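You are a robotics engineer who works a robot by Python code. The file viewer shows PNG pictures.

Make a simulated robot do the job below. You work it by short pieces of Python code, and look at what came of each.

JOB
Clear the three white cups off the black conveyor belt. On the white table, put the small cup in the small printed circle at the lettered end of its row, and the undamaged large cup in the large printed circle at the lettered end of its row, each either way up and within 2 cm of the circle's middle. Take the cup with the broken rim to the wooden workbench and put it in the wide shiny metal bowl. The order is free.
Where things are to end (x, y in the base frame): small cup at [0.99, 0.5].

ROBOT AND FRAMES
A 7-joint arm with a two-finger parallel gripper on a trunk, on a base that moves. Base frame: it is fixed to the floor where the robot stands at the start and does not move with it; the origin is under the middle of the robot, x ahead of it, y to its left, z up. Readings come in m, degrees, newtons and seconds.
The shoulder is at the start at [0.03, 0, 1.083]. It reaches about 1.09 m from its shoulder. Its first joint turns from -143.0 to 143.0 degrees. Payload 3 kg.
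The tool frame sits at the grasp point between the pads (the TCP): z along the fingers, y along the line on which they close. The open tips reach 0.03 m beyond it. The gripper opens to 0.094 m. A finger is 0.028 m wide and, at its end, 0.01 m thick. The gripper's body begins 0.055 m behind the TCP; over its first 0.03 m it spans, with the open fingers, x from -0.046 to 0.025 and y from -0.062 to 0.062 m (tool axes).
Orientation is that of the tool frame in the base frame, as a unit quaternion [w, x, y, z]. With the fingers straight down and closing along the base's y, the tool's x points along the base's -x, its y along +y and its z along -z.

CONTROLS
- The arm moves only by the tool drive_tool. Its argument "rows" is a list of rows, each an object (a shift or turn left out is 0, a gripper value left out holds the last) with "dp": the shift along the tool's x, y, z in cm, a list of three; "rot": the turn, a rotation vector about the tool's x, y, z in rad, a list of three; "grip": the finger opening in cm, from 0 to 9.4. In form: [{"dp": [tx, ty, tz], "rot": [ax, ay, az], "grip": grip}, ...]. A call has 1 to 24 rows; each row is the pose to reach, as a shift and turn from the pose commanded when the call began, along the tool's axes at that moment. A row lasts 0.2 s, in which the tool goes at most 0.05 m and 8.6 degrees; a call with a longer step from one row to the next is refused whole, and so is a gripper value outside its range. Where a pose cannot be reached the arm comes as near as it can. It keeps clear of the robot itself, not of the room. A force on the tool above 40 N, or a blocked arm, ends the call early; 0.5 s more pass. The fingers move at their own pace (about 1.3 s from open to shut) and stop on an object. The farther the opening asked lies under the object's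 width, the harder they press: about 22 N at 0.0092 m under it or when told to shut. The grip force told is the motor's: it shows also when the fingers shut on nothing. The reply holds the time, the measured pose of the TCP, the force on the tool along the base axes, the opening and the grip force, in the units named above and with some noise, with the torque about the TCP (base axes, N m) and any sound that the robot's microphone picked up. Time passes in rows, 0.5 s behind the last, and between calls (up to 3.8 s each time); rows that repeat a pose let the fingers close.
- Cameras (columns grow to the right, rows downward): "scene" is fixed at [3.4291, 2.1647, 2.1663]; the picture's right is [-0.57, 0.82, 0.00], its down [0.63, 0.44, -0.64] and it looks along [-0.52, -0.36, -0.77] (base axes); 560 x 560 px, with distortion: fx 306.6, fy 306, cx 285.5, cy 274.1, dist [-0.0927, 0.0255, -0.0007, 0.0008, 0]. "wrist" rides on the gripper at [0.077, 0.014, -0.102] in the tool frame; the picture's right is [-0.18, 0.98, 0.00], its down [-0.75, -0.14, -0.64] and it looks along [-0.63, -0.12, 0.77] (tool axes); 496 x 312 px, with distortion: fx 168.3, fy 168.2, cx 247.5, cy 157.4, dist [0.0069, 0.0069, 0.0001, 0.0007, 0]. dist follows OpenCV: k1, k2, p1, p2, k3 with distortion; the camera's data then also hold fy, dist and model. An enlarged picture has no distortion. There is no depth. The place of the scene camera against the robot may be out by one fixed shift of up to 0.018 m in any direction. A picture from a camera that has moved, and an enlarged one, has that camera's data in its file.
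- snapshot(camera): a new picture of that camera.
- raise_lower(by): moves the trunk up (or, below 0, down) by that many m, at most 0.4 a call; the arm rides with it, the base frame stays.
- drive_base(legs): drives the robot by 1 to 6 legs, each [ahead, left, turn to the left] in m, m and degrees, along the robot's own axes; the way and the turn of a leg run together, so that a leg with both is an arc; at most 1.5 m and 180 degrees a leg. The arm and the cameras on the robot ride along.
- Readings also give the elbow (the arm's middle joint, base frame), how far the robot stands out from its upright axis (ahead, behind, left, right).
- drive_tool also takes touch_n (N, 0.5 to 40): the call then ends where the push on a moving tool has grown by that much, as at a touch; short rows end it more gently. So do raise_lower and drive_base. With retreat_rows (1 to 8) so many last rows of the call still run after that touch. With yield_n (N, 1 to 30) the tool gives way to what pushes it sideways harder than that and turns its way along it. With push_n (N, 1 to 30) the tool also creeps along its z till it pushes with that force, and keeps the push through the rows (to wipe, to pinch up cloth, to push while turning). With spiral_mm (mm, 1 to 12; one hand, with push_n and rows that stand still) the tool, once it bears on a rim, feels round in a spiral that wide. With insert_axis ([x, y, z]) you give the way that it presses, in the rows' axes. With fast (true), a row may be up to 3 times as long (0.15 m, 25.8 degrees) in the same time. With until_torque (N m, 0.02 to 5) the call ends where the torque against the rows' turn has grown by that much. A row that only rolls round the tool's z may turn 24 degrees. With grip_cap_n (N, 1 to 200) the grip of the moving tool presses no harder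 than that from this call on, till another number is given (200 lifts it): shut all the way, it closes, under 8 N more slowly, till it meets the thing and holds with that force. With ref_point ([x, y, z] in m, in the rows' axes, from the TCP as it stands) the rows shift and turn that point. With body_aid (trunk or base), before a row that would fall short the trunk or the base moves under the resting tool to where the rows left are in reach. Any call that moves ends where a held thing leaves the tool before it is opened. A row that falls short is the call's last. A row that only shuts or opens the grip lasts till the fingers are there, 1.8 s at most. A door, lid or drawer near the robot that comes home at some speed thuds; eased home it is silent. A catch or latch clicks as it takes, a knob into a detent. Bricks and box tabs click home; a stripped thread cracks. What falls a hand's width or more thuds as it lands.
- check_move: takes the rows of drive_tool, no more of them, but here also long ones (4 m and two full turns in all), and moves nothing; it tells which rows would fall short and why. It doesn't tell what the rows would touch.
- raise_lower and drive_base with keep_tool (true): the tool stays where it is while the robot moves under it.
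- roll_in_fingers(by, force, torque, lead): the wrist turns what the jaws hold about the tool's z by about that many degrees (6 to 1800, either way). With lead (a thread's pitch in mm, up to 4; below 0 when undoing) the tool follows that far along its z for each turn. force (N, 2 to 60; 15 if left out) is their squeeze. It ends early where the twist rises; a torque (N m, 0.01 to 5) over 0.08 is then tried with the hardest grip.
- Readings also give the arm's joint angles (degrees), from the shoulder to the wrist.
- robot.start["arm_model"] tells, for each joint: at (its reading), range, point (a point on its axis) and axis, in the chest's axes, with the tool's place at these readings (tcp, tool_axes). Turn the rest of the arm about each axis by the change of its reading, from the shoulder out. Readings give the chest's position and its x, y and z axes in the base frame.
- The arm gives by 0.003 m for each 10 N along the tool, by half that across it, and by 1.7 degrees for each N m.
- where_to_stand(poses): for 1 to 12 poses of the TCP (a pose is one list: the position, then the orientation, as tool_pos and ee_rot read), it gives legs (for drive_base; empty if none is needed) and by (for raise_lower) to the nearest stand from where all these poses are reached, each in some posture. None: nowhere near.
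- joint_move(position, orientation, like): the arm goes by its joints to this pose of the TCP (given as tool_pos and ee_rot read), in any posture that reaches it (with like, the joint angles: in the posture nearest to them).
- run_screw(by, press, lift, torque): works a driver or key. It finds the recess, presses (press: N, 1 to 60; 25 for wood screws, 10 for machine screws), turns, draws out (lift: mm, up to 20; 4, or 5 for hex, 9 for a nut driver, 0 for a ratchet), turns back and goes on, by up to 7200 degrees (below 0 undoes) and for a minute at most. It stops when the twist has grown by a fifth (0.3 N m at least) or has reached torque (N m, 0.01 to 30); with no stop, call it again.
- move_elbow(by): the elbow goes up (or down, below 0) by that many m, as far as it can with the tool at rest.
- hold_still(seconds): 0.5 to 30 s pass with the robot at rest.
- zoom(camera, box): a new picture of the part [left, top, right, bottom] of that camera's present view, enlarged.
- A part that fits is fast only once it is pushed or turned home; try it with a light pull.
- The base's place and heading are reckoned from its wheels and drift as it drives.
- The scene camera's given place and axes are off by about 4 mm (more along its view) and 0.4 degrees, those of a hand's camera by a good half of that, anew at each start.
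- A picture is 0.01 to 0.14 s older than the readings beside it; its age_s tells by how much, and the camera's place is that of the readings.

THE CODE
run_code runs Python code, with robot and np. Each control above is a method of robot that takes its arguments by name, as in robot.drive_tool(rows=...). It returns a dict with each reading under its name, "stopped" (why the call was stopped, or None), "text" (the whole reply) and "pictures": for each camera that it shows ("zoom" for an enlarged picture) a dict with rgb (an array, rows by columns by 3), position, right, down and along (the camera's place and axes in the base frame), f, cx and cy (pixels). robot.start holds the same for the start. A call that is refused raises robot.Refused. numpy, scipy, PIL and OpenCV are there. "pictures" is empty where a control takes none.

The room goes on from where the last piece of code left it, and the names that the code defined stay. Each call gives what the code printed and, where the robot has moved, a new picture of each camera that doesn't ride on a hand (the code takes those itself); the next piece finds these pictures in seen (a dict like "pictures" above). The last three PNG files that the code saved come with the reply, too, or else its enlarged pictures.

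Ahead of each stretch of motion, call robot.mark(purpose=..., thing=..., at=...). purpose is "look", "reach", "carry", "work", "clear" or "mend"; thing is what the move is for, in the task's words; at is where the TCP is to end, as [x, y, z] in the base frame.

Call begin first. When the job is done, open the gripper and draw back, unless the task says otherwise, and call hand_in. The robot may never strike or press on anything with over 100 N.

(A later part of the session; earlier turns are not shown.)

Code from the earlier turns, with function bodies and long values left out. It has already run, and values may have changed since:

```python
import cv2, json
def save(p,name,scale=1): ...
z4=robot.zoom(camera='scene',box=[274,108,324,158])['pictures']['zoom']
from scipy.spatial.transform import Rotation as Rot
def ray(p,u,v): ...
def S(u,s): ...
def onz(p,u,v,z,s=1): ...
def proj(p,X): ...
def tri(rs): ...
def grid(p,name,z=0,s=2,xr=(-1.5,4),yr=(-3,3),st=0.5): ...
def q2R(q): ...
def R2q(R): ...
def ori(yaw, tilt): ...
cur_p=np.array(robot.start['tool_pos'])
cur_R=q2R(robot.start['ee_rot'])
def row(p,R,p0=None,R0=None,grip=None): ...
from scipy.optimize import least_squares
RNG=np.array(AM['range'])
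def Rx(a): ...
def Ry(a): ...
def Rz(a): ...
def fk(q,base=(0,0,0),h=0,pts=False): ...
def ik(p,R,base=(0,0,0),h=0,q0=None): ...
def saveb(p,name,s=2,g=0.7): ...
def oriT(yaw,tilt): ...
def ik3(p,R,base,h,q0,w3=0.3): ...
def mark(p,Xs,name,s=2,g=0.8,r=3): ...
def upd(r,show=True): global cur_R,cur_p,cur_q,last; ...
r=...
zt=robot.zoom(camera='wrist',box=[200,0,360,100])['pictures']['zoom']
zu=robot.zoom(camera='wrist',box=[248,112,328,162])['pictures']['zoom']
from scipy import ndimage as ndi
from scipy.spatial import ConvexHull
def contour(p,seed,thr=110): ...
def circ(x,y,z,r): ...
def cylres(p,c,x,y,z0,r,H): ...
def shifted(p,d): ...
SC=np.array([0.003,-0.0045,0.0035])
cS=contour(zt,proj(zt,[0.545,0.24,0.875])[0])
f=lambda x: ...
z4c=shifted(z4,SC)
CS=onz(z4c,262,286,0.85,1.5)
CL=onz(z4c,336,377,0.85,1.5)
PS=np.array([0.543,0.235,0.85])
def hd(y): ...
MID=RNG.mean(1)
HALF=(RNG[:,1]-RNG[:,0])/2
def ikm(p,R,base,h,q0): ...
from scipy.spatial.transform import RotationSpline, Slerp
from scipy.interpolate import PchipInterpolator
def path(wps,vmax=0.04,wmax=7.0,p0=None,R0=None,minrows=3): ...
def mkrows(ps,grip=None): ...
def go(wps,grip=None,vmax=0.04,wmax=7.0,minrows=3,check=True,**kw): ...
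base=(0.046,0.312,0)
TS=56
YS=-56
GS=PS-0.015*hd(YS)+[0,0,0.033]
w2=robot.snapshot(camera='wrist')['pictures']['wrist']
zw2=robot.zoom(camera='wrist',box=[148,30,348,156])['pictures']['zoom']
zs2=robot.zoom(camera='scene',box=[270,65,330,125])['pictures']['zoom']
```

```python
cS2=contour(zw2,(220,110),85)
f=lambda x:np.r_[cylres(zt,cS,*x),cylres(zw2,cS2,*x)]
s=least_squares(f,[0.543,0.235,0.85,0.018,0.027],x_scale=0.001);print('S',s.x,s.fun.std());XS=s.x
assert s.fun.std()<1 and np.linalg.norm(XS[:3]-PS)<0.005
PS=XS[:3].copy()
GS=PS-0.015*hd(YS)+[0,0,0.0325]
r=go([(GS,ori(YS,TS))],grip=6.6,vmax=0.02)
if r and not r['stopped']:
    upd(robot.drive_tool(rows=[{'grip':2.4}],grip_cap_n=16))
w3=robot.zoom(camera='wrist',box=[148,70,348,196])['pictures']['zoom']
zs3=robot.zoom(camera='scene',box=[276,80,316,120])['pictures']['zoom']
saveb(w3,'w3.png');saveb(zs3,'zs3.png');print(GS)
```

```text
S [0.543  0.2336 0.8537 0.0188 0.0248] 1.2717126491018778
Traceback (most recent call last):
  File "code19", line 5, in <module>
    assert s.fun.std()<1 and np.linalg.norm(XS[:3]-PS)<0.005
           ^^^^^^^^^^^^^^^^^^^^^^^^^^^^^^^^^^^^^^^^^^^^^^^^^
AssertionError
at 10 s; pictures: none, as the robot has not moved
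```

```python
def edges(p,x,rng=8):
    g=cv2.GaussianBlur(np.log(np.asarray(p['rgb']).astype(float).mean(2)+40),(0,0),0.7)
    P=proj(p,np.vstack([circ(x[0],x[1],x[2],x[3]),circ(x[0],x[1],x[2]+x[4],x[3])]));H=P[ConvexHull(P).vertices];H=np.vstack([H,H[:1]])
    L=np.r_[0,np.cumsum(np.linalg.norm(np.diff(H,axis=0),axis=1))];out=[]
    at=lambda s:np.array([np.interp(s%L[-1],L,H[:,0]),np.interp(s%L[-1],L,H[:,1])])
    for s in np.linspace(0,L[-1],100,endpoint=False):
        c=at(s);t=at(s+1)-at(s-1);t/=np.linalg.norm(t);n=np.array([t[1],-t[0]])
        if n@(c-H.mean(0))<0:n=-n
        k=np.arange(-rng,rng+.01,0.25);Q=c+k[:,None]*n
        if Q.min()<1 or Q[:,0].max()>g.shape[1]-2 or Q[:,1].max()>g.shape[0]-2: continue
        v=ndi.map_coordinates(g,[Q[:,1],Q[:,0]],order=3);d=-np.gradient(v);out.append(Q[d.argmax()])
    return np.array(out)
def fitcyl(pics,x0,rng=8):
    x=np.array(x0,float)
    for it in range(2):
        cs=[edges(p,x,rng if it==0 else 4) for p in pics]
        s=least_squares(lambda x:np.concatenate([cylres(p,c,*x) for p,c in zip(pics,cs)]),x,x_scale=0.001,loss='cauchy',f_scale=0.5);x=s.x
    return x,np.median(np.abs(s.fun))
XS,e=fitcyl([zt,zw2],[0.542,0.2345,0.85,0.0187,0.028]);print(XS,e)
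XL,e=fitcyl([zu,zw2],[0.677,0.2,0.85,0.026,0.051]);print(XL,e)
XB,e=fitcyl([zt,w2],[0.467,0.158,0.85,0.026,0.051]);print(XB,e)
mark(zt,np.vstack([circ(x[0],x[1],x[2]+k*x[4],x[3]) for x in (XS,XB) for k in (0,1)])[::3],'zt.png',r=2)
mark(zw2,np.vstack([circ(x[0],x[1],x[2]+k*x[4],x[3]) for x in (XS,XB,XL) for k in (0,1)])[::3],'zw2.png',r=2)
```

```text
[0.5433 0.2337 0.8498 0.0186 0.0286] 0.3117160213942518
[0.6799 0.2    0.8501 0.0257 0.0516] 0.27231778729789413
[0.4712 0.1594 0.8521 0.0258 0.0505] 0.40064188313784266
at 10 s; pictures: zt.png, zw2.png
```

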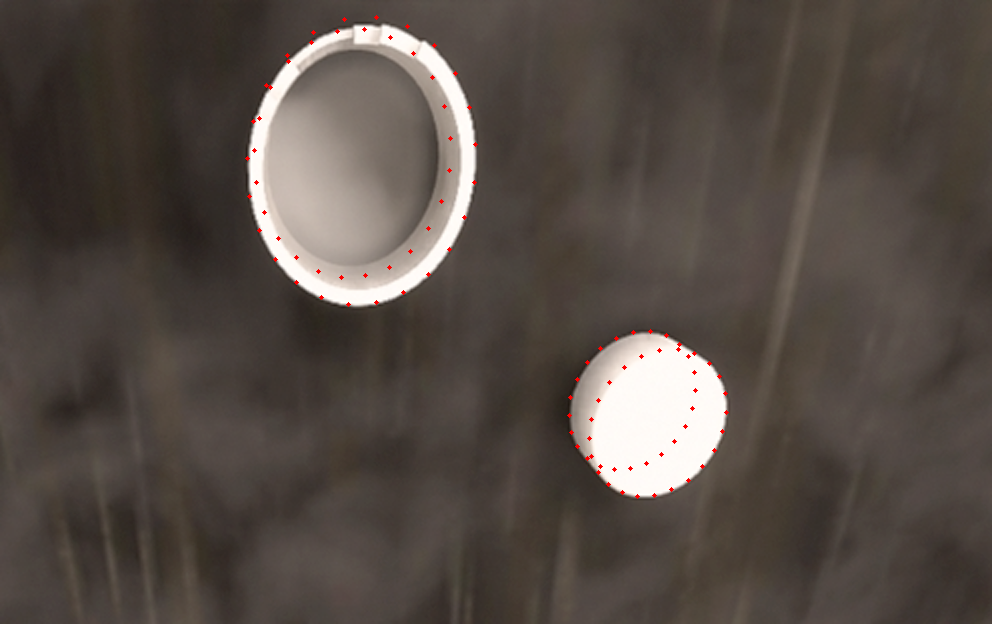

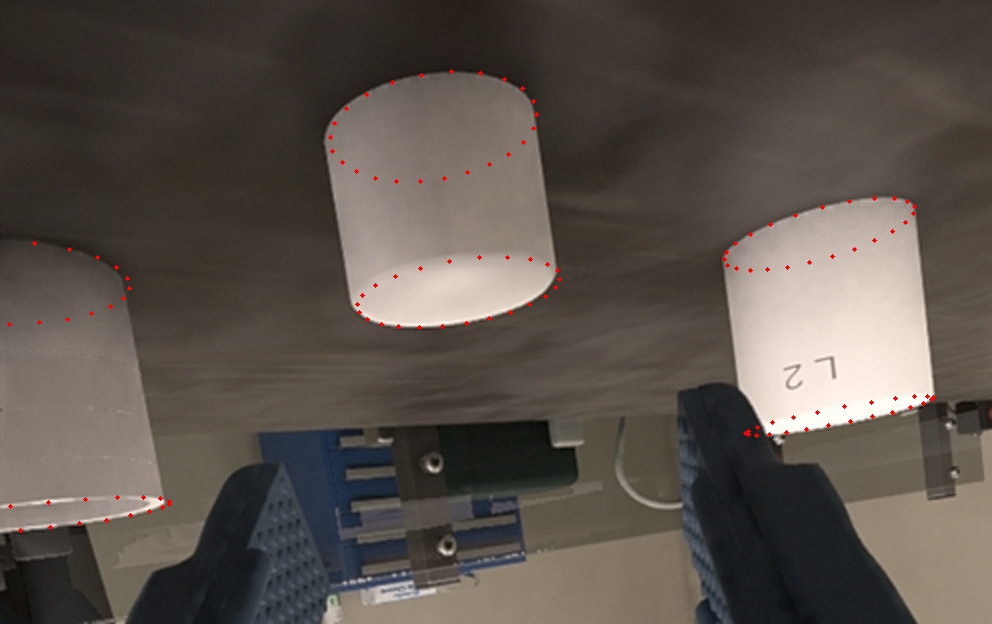

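```python
PS=np.array([0.5428,0.2337,0.85])
GS=PS-0.015*hd(YS)+[0,0,0.0325]
r=go([(GS,ori(YS,TS))],grip=6.6,vmax=0.02)
if r and not r['stopped']:
    upd(robot.drive_tool(rows=[{'grip':2.4}],grip_cap_n=16))
w3=robot.zoom(camera='wrist',box=[148,70,348,196])['pictures']['zoom']
zs3=robot.zoom(camera='scene',box=[276,80,316,120])['pictures']['zoom']
saveb(w3,'w3.png');saveb(zs3,'zs3.png');print(GS)
```

```text
time_s: 11.5
tool_pos: [0.5343, 0.2443, 0.8854]
ee_rot: [0.417, 0.413, 0.78, -0.218]
ft_force: [0.3, 0.2, -0.1]
wrist_torque: [-0.01, 0.02, 0.0]
width: 0.0659
gripper_force: 0.0
joint angles: [-12.8, 22.6, -15.9, 31.3, 83.3, -14.8, 21.5]
elbow: [0.4241, 0.4927, 1.2261]
joints allow a turn about the tool's z of: [180.0, -190.0]
trunk travel left (down, up): [-0.175, 0.215]
robot x, y, heading: [0.0426, 0.3098, 0.2]
stands out: [0.545, 0.271, 0.262, 0.243]
chest position: [0.0452, 0.3118, 1.168]
chest axes: [[1.0, 0.0054, -0.0022], [-0.0054, 1.0, -0.0015], [0.0022, 0.0015, 1.0]]
stops so far: 1
time_s: 13.4
tool_pos: [0.5343, 0.2443, 0.8852]
ee_rot: [0.417, 0.414, 0.779, -0.219]
ft_force: [0.0, -1.2, 2.2]
mean force: [-0.01, -0.28, -0.02]
wrist_torque: [-0.07, 0.01, -0.02]
width: 0.036
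gripper_force: 12.7
joint angles: [-12.9, 22.7, -15.9, 31.3, 83.3, -14.9, 21.4]
elbow: [0.4206, 0.4932, 1.2251]
joints allow a turn about the tool's z of: [180.0, -190.0]
trunk travel left (down, up): [-0.175, 0.215]
robot x, y, heading: [0.0426, 0.3098, 0.2]
stands out: [0.532, 0.271, 0.262, 0.243]
chest position: [0.0452, 0.3117, 1.168]
chest axes: [[1.0, 0.0054, -0.0022], [-0.0054, 1.0, -0.0015], [0.0022, 0.0015, 1.0]]
stops so far: 1
[0.5344 0.2461 0.8825]
at 13 s; pictures: scene, w3.png, zs3.png
```

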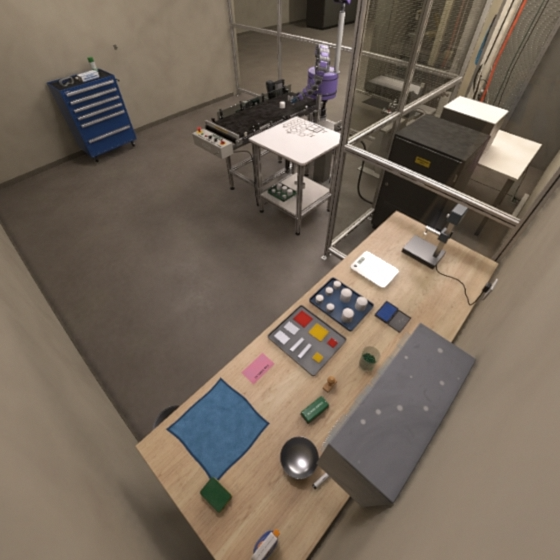

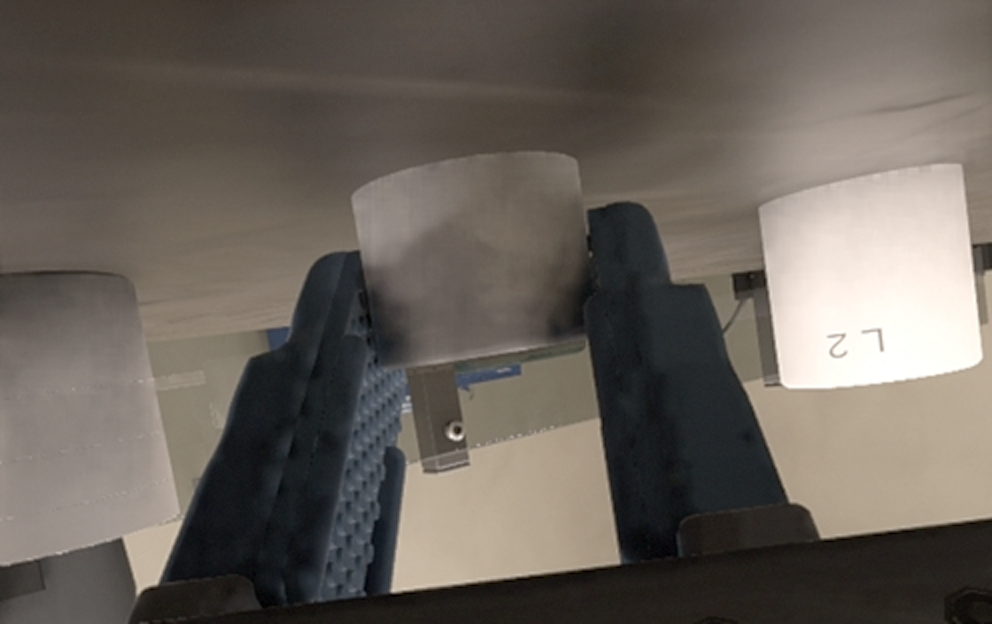

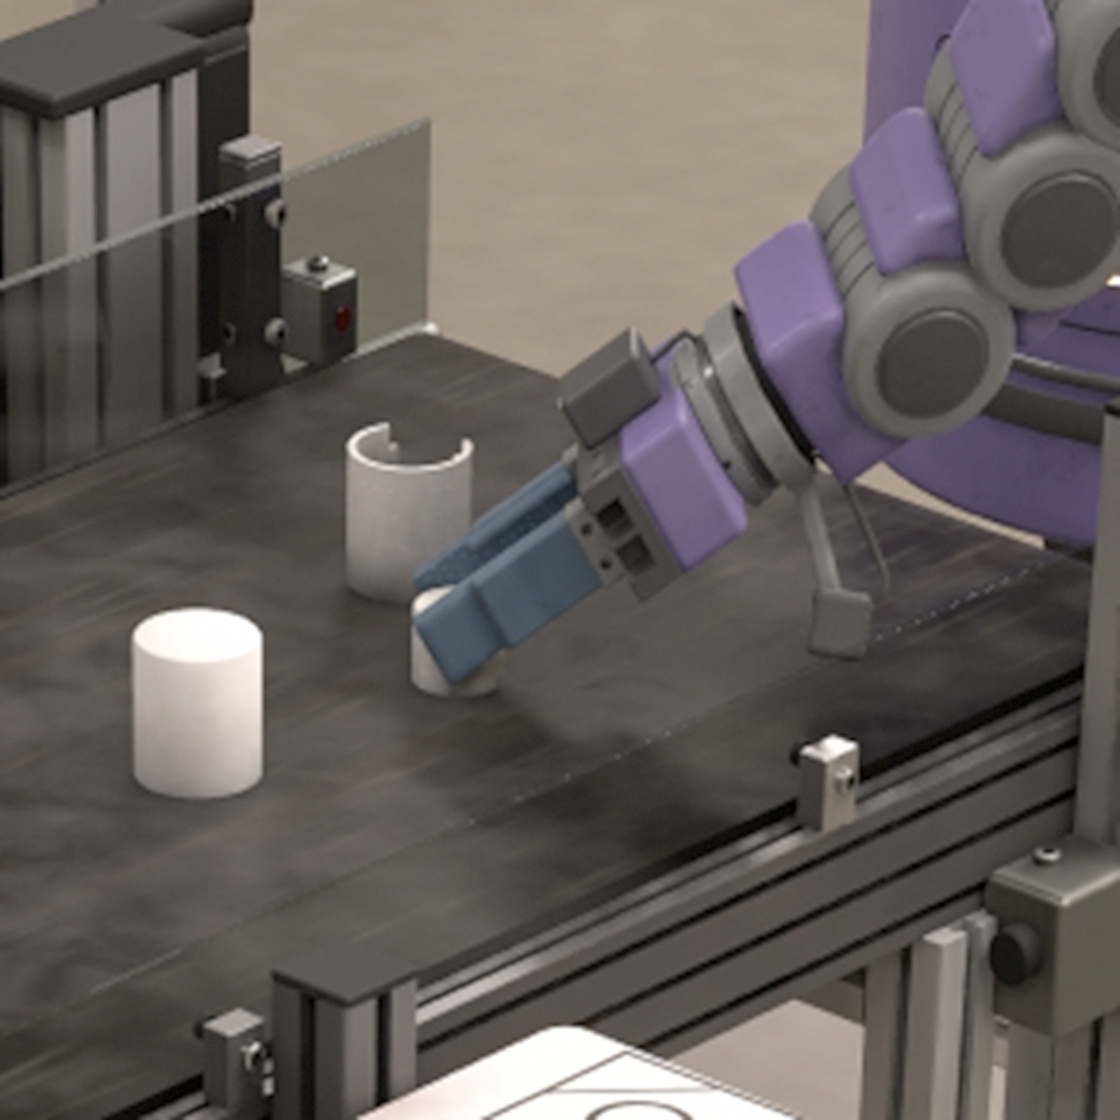

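```python
gp,gR=cur_p.copy(),cur_R
offS=gR.inv().apply(PS-gp);offS[1]=0;print('cup base in tool',offS)
CS=np.array([0.9885,0.4995,0.85])
RP=Rot.from_euler('z',10-YS,degrees=True)*gR
TP=CS-RP.apply(offS);print(TP)
def yawed(y): return Rot.from_euler('z',y-YS,degrees=True)*gR
wps=[(gp+[0.012,-0.003,0.06],yawed(-54)),([0.68,0.30,0.995],yawed(-5)),([0.80,0.39,1.005],yawed(6)),(TP+[0,0,0.125],RP)]
ps=path(wps,0.045,8);print(len(ps))
robot.mark(purpose='carry',thing='small cup',at=TP.tolist())
r=go(wps,vmax=0.045,wmax=8)
w4=robot.snapshot(camera='wrist')['pictures']['wrist']
zw4=robot.zoom(camera='wrist',box=[150,0,340,120])['pictures']['zoom']
zs4=robot.zoom(camera='scene',box=[266,70,346,150])['pictures']['zoom']
save(w4,'w4.png',2);mark(zw4,np.vstack([circ(*CS,0.02),circ(*CL,0.03)])[::3],'zw4.png',r=2);saveb(zs4,'zs4.png')
```

```text
cup base in tool [0.0217 0.     0.0308]
[0.9752 0.497  0.8852]
17
time_s: 18.1
tool_pos: [0.9784, 0.4991, 1.0115]
ee_rot: [0.47, -0.077, 0.878, 0.044]
ft_force: [-0.3, -0.2, -0.2]
wrist_torque: [0.03, -0.01, 0.02]
width: 0.036
gripper_force: 13.4
joint angles: [-23.3, 35.0, 8.1, -3.3, 8.2, 10.7, -4.5]
elbow: [0.5569, 0.4296, 1.1683]
joints allow a turn about the tool's z of: [170.0, -180.0]
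trunk travel left (down, up): [-0.175, 0.215]
robot x, y, heading: [0.0425, 0.3099, 0.2]
stands out: [0.972, 0.271, 0.244, 0.243]
chest position: [0.048, 0.3126, 1.166]
chest axes: [[1.0, 0.0056, -0.0036], [-0.0056, 1.0, -0.0019], [0.0036, 0.0019, 1.0]]
stops so far: 1
at 18 s; pictures: scene, w4.png, zw4.png, zs4.png
```

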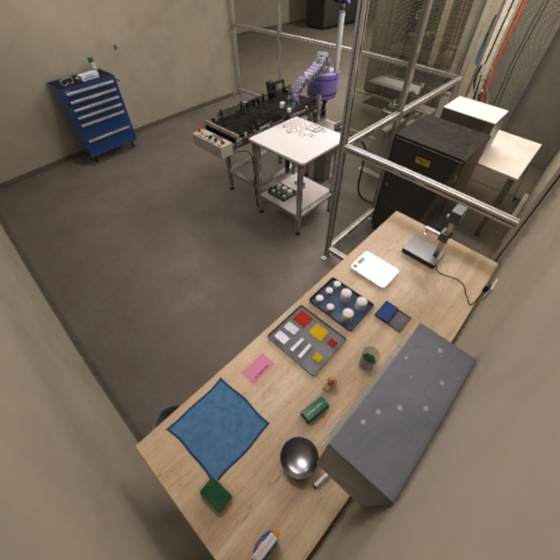

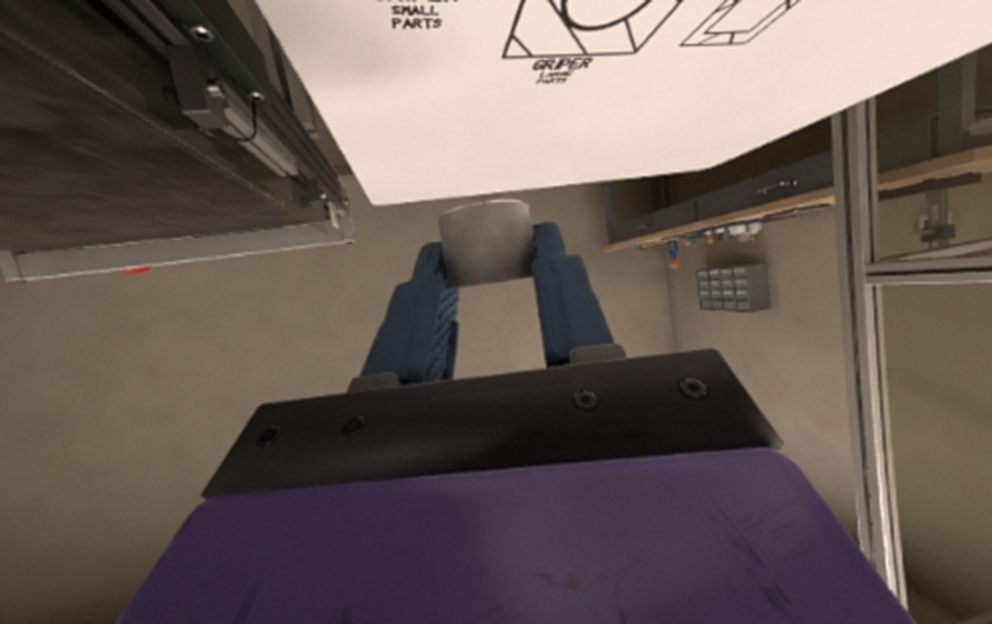

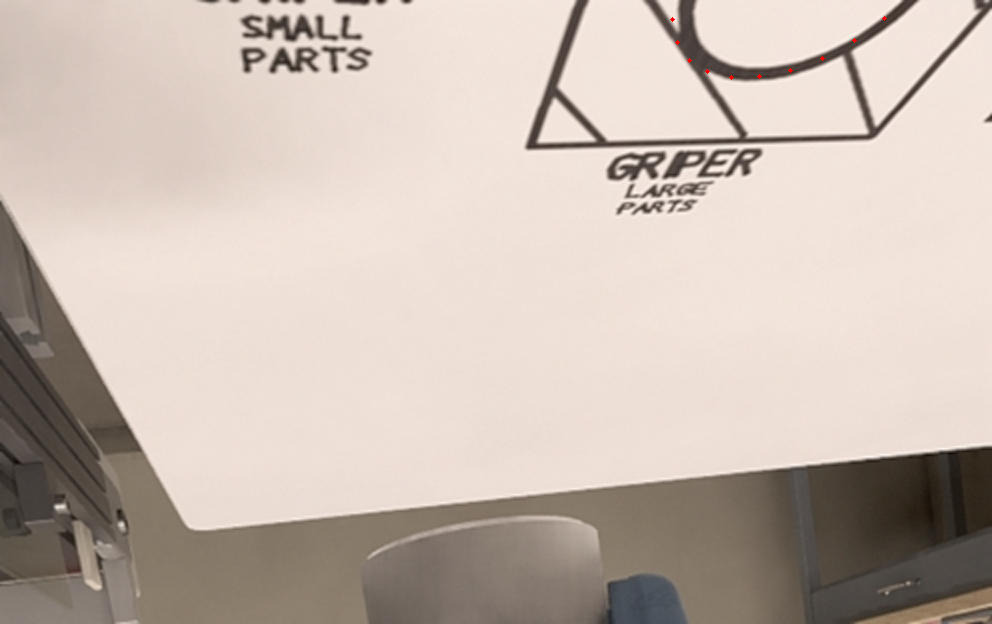

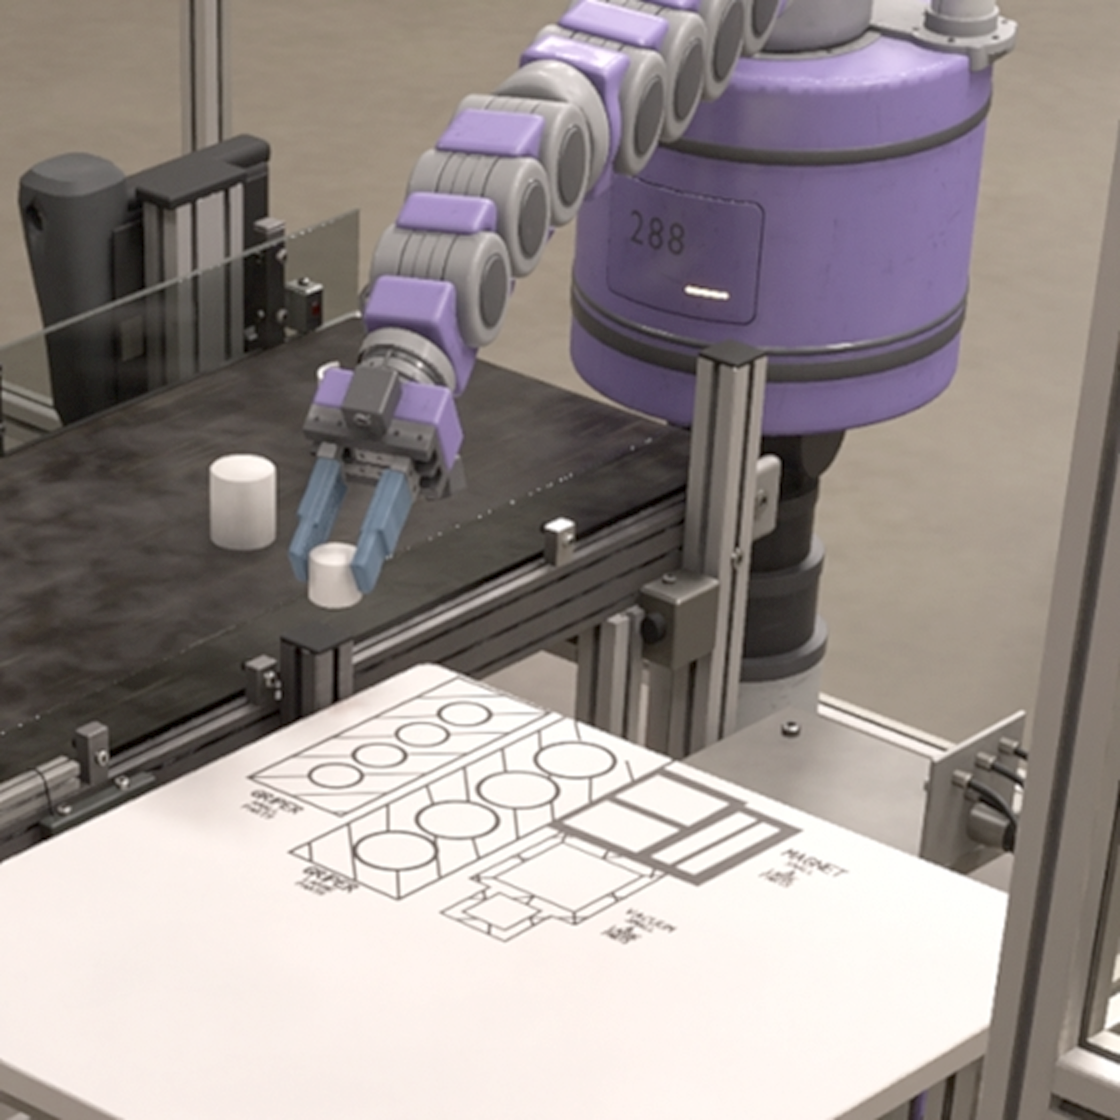

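```python
upd(robot.raise_lower(by=-0.11))
zw5=robot.zoom(camera='wrist',box=[160,40,320,141])['pictures']['zoom']
zs5=robot.zoom(camera='scene',box=[274,104,308,138])['pictures']['zoom']
cb=cur_p+cur_R.apply(offS);print('cup base',cb)
mark(zw5,np.vstack([circ(cb[0],cb[1],0.85,0.0186),circ(*cb,0.0186)])[::3],'zw5.png',r=2);mark(shifted(zs5,SC),np.vstack([circ(cb[0],cb[1],0.85,0.0186),circ(*cb,0.0186)])[::3],'zs5.png',r=2)
```

```text
time_s: 20.0
tool_pos: [0.9772, 0.4991, 0.9004]
ee_rot: [0.469, -0.077, 0.879, 0.044]
ft_force: [0.2, -0.4, 0.4]
wrist_torque: [0.01, -0.01, 0.01]
width: 0.036
gripper_force: 12.8
joint angles: [-23.1, 34.8, 8.0, -2.9, 8.1, 10.5, -4.6]
elbow: [0.561, 0.4296, 1.0571]
trunk travel left (down, up): [-0.065, 0.325]
robot x, y, heading: [0.0426, 0.3098, 0.2]
stands out: [0.971, 0.271, 0.244, 0.243]
chest position: [0.047, 0.3128, 1.0575]
chest axes: [[1.0, 0.0054, -0.0036], [-0.0054, 1.0, -0.0018], [0.0036, 0.0019, 1.0]]
stops so far: 1
cup base [0.9905 0.5017 0.8652]
at 20 s; pictures: scene, zw5.png, zs5.png
```

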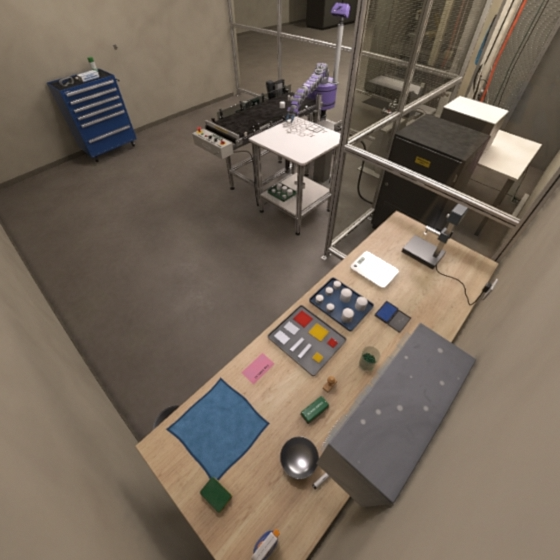

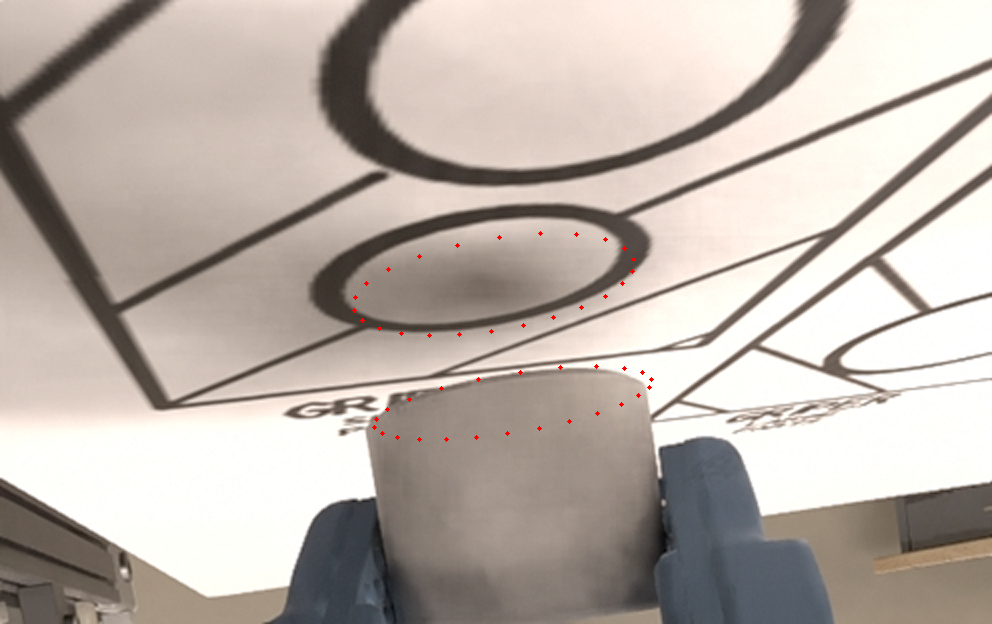

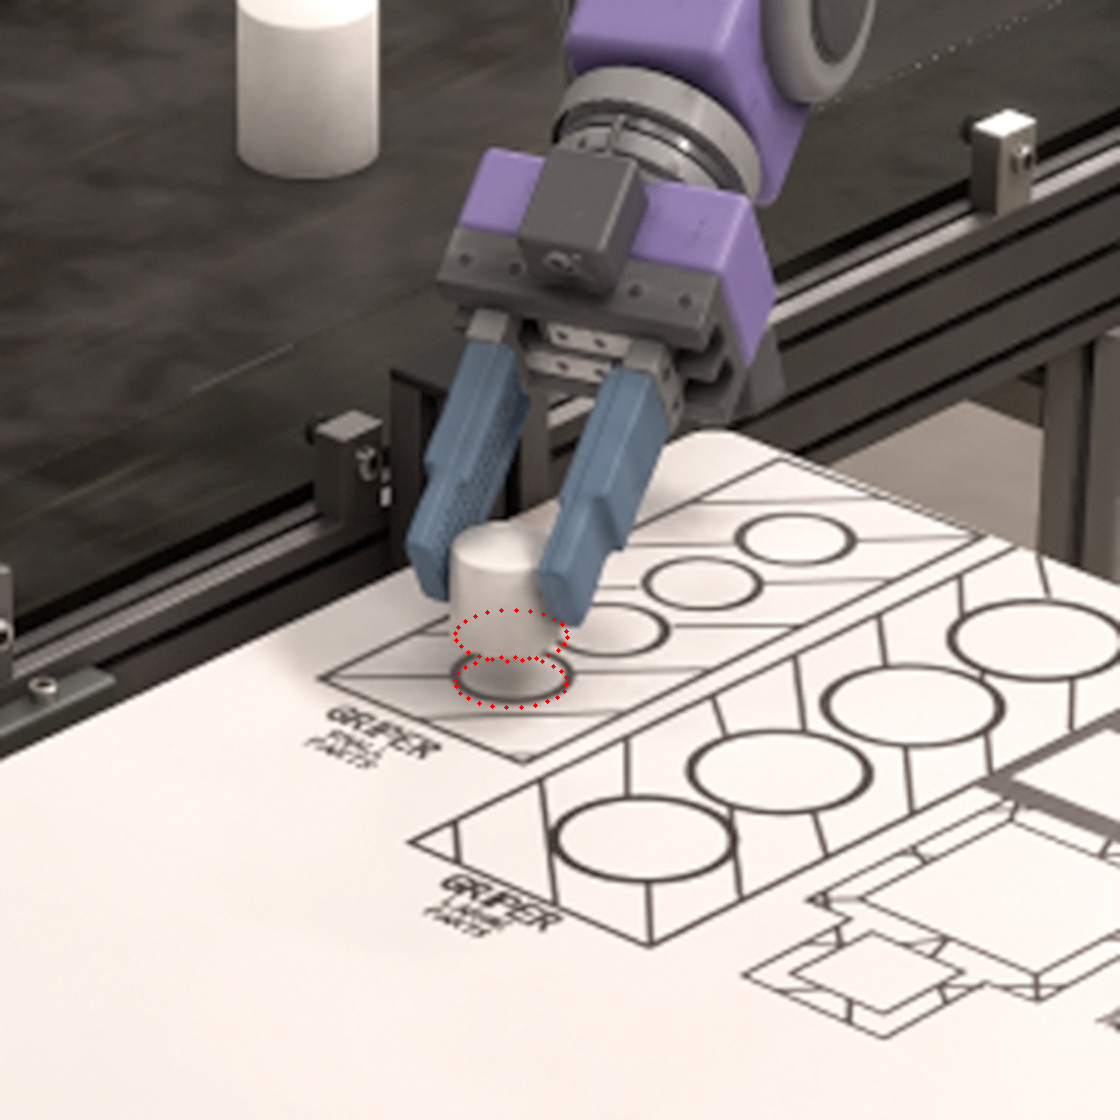

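```python
r=go([(cur_p+[-0.003,-0.0005,-0.019],cur_R)],vmax=0.004,touch_n=2.5)
zw6=robot.zoom(camera='wrist',box=[160,60,320,161])['pictures']['zoom'];saveb(zw6,'zw6.png',g=1)
```

```text
time_s: 22.0
tool_pos: [0.9731, 0.4994, 0.8856]
ee_rot: [0.469, -0.077, 0.879, 0.044]
ft_force: [0.2, -0.4, 1.2]
wrist_torque: [-0.02, -0.03, -0.02]
width: 0.036
gripper_force: 13.2
joint angles: [-20.4, 33.0, 5.9, 0.7, 5.8, 7.3, -4.2]
elbow: [0.5617, 0.4275, 1.0733]
joints allow a turn about the tool's z of: [170.0, -180.0]
trunk travel left (down, up): [-0.065, 0.325]
robot x, y, heading: [0.0425, 0.3098, 0.2]
stands out: [0.966, 0.271, 0.244, 0.243]
chest position: [0.0468, 0.3127, 1.0574]
chest axes: [[1.0, 0.0054, -0.0035], [-0.0054, 1.0, -0.0018], [0.0035, 0.0018, 1.0]]
stops so far: 1
stopped in row 7: the force on the tool changed by as much as was asked; the commanded pose now lies on the row's line, as far along as the tool got
at 22 s; pictures: scene, zw6.png
```

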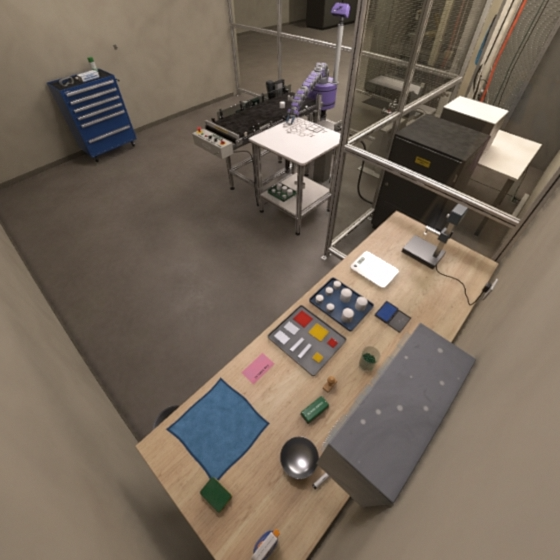

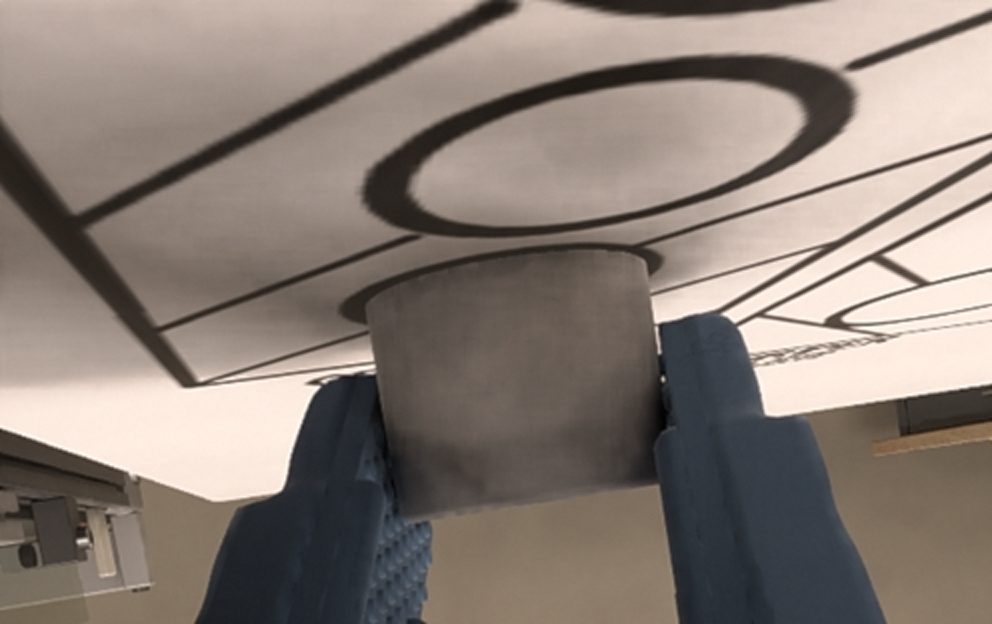

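```python
robot.mark(purpose='clear',thing='small cup',at=(cur_p+[0,0,0.12]).tolist())
upd(robot.drive_tool(rows=[{'grip':6.2}]),False);print(last['width'],last['stopped'])
upd(robot.raise_lower(by=0.12),False);print(cur_p,last['stopped'])
PL=np.array([0.6795,0.200,0.85]);GL=PL+[0,0,0.040]
robot.mark(purpose='reach',thing='undamaged large cup',at=GL.tolist())
r=go([([0.80,0.33,1.005],ori(1,28)),(GL+[0,0,0.075],ori(-10,0))],grip=8.4,vmax=0.045,wmax=8)
w7=robot.snapshot(camera='wrist')['pictures']['wrist']
zw7=robot.zoom(camera='wrist',box=[148,40,348,166])['pictures']['zoom']
zs7=robot.zoom(camera='scene',box=[260,75,330,145])['pictures']['zoom']
save(w7,'w7.png',2);mark(zw7,np.vstack([circ(XL[0],XL[1],XL[2]+k*XL[4],XL[3]) for k in (0,1)])[::3],'zw7.png',r=2);saveb(zs7,'zs7.png')
```

```text
0.0624 None
[0.9723 0.4984 1.0043] None
time_s: 28.6
tool_pos: [0.6797, 0.199, 0.9645]
ee_rot: [0.002, 0.085, 0.996, 0.002]
ft_force: [0.5, 0.0, -0.9]
wrist_torque: [0.03, -0.02, 0.0]
width: 0.0843
gripper_force: 0.1
joint angles: [-19.3, 21.4, 23.6, 12.6, -21.3, 19.8, -3.6]
elbow: [0.4995, 0.2388, 1.3432]
joints allow a turn about the tool's z of: [190.0, -170.0]
trunk travel left (down, up): [-0.185, 0.205]
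robot x, y, heading: [0.0425, 0.3098, 0.2]
stands out: [0.696, 0.271, 0.244, 0.243]
chest position: [0.0477, 0.3105, 1.1773]
chest axes: [[1.0, 0.0054, -0.003], [-0.0054, 1.0, -0.0001], [0.003, 0.0001, 1.0]]
stops so far: 1
at 29 s; pictures: scene, w7.png, zw7.png, zs7.png
```

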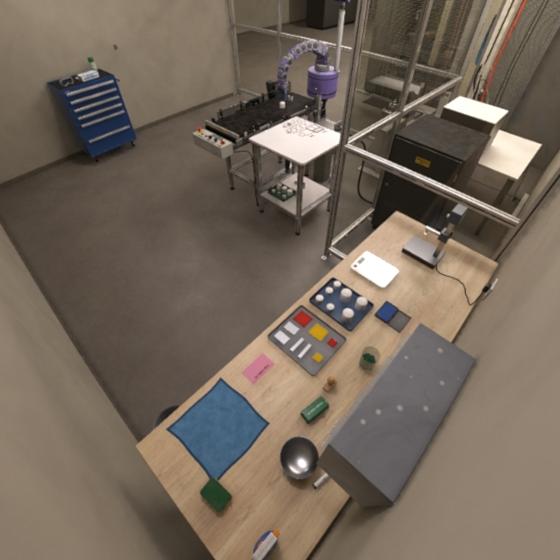

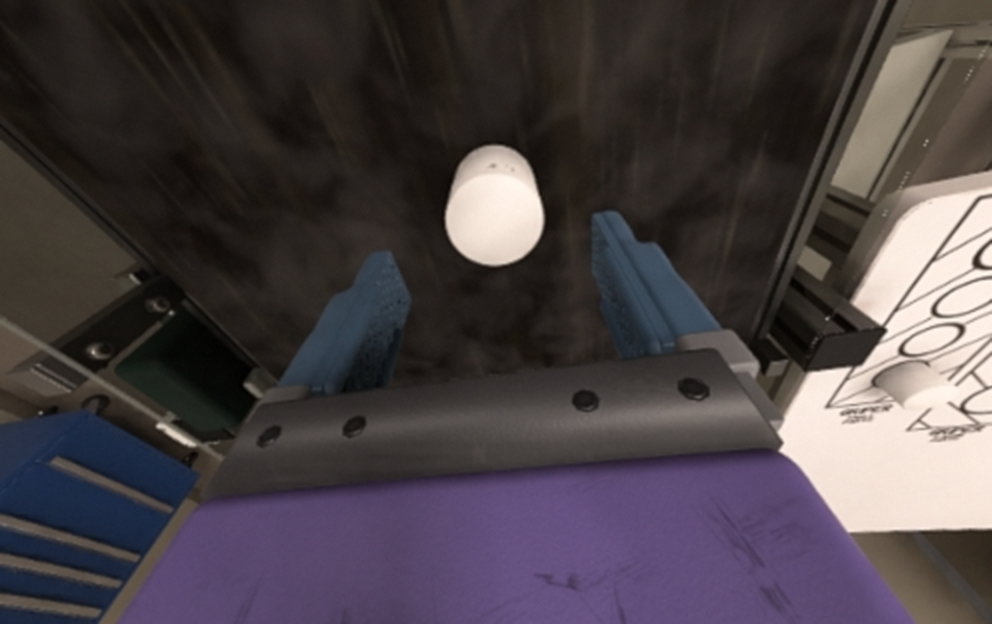

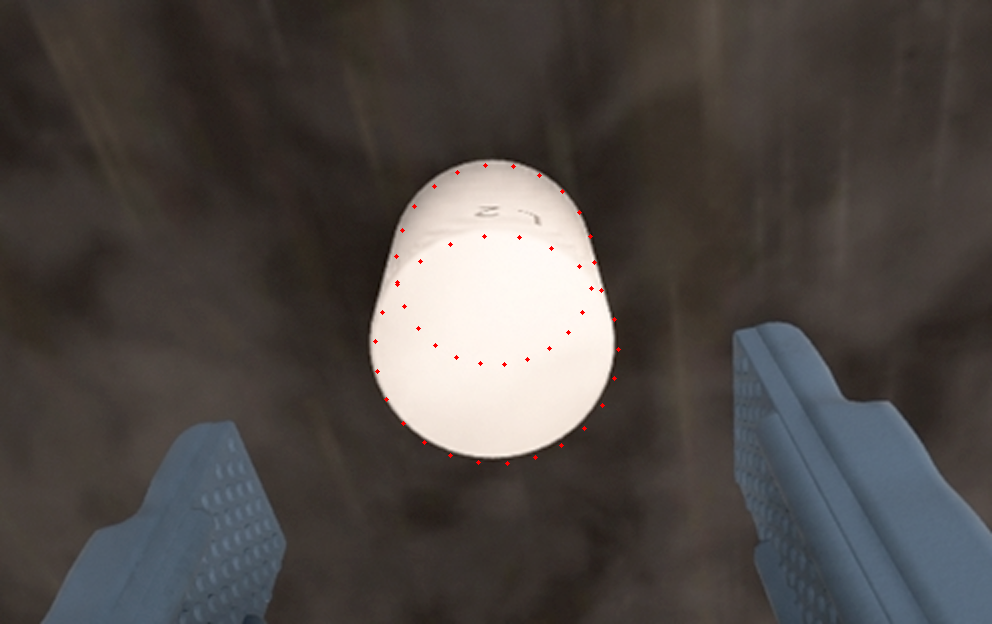

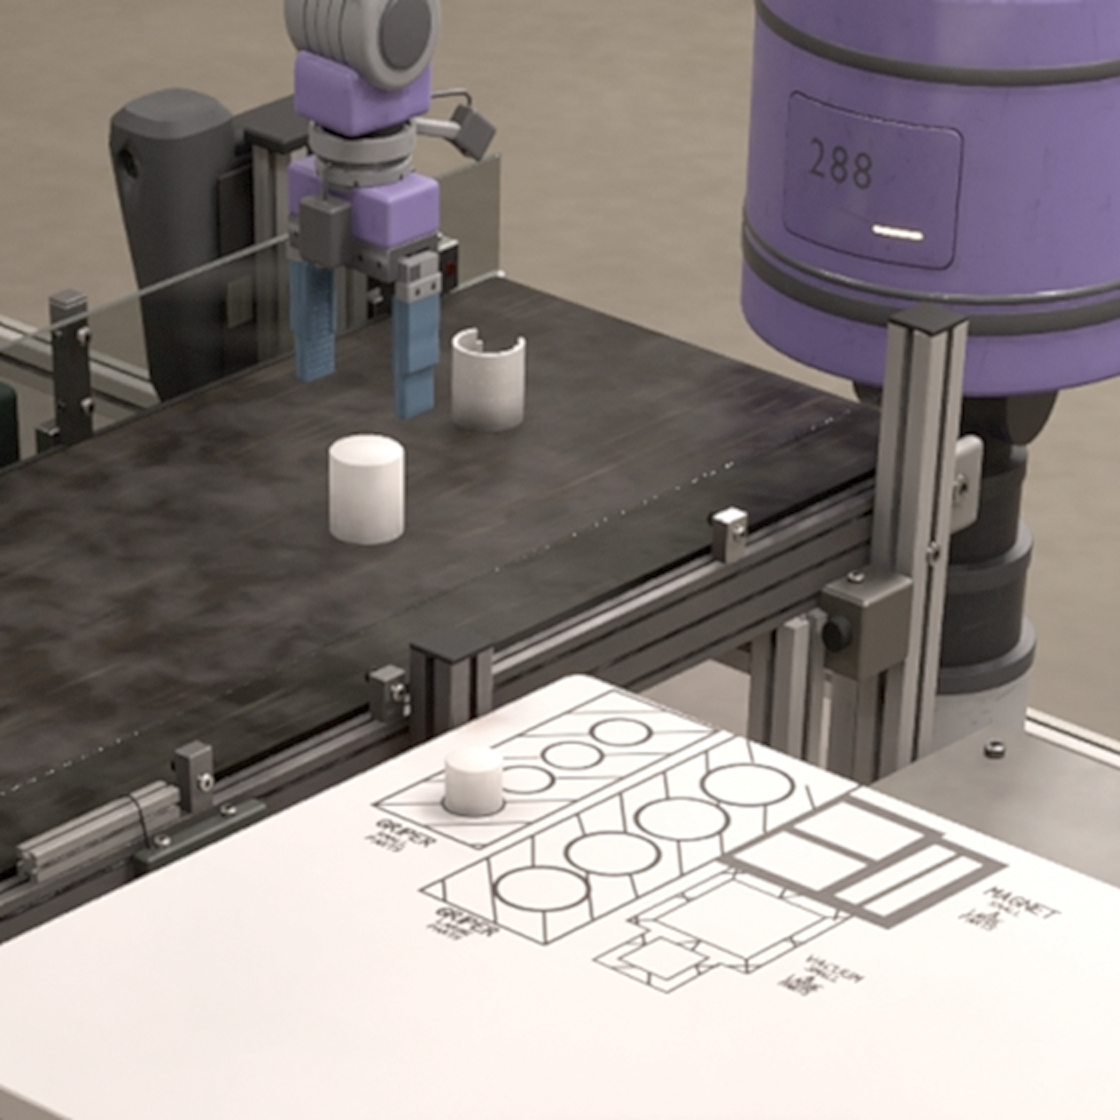

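```python
PL=np.array([0.678,0.1995,0.85]);GL=PL+[0,0,0.040]
r=go([(GL,ori(-10,0))],grip=8.4,vmax=0.03)
if r and not r['stopped']:
    upd(robot.drive_tool(rows=[{'grip':3.8}],grip_cap_n=16))
    gp,gR=cur_p.copy(),cur_R
    zw8=robot.zoom(camera='wrist',box=[148,70,348,196])['pictures']['zoom'];saveb(zw8,'zw8.png',g=1)
    if 0.046<last['width']<0.055:
        offL=gR.inv().apply(PL-gp);offL[1]=0;print(offL)
        robot.mark(purpose='carry',thing='undamaged large cup',at=(CL+[0,0,0.04]).tolist())
        go([(GL+[-0.015,0.008,0.07],ori(-8,0)),([0.56,0.28,1.085],ori(0,0))],vmax=0.045)
zw9=robot.zoom(camera='wrist',box=[148,70,348,196])['pictures']['zoom'];saveb(zw9,'zw9.png',g=1)
zs9=robot.zoom(camera='scene',box=[270,55,330,115])['pictures']['zoom'];saveb(zs9,'zs9.png',g=1)
```

```text
time_s: 29.9
tool_pos: [0.6777, 0.1998, 0.8895]
ee_rot: [-0.002, 0.089, 0.996, 0.001]
ft_force: [-0.5, -0.6, -0.6]
wrist_torque: [0.0, -0.03, -0.06]
width: 0.0844
gripper_force: 0.0
joint angles: [-20.4, 25.1, 23.7, 11.7, -13.4, 18.0, -7.4]
elbow: [0.5186, 0.2473, 1.2856]
joints allow a turn about the tool's z of: [190.0, -170.0]
trunk travel left (down, up): [-0.185, 0.205]
robot x, y, heading: [0.0425, 0.3098, 0.2]
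stands out: [0.697, 0.271, 0.244, 0.243]
chest position: [0.0486, 0.3108, 1.1777]
chest axes: [[1.0, 0.0055, -0.003], [-0.0055, 1.0, -0.0004], [0.003, 0.0004, 1.0]]
stops so far: 1
time_s: 31.5
tool_pos: [0.678, 0.1994, 0.8903]
ee_rot: [-0.004, 0.089, 0.996, 0.001]
ft_force: [-0.1, 1.3, 0.4]
mean force: [-0.07, 0.37, 0.51]
wrist_torque: [0.03, -0.03, 0.0]
width: 0.0517
gripper_force: 14.0
joint angles: [-20.3, 25.1, 23.5, 11.6, -13.1, 18.3, -7.6]
elbow: [0.5147, 0.2475, 1.2813]
joints allow a turn about the tool's z of: [190.0, -170.0]
trunk travel left (down, up): [-0.185, 0.205]
robot x, y, heading: [0.0425, 0.3098, 0.2]
stands out: [0.698, 0.271, 0.244, 0.243]
chest position: [0.0485, 0.3107, 1.1778]
chest axes: [[1.0, 0.0055, -0.0029], [-0.0055, 1.0, -0.0003], [0.0029, 0.0004, 1.0]]
stops so far: 1
[-0.0003  0.      0.0403]
time_s: 33.6
tool_pos: [0.5586, 0.2817, 1.0846]
ee_rot: [0.0, 0.001, 1.0, -0.002]
ft_force: [-0.3, 0.0, -0.7]
wrist_torque: [0.01, -0.02, -0.04]
width: 0.0517
gripper_force: 13.9
joint angles: [-11.8, 10.0, 19.9, 24.6, -43.9, 17.8, 19.2]
elbow: [0.3972, 0.2286, 1.4791]
joints allow a turn about the tool's z of: [190.0, -190.0]
trunk travel left (down, up): [-0.185, 0.205]
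robot x, y, heading: [0.0424, 0.3098, 0.2]
stands out: [0.578, 0.271, 0.244, 0.243]
chest position: [0.0472, 0.3106, 1.1763]
chest axes: [[1.0, 0.0054, -0.0025], [-0.0054, 1.0, -0.0002], [0.0024, 0.0002, 1.0]]
stops so far: 1
at 34 s; pictures: scene, zw8.png, zw9.png, zs9.png
```

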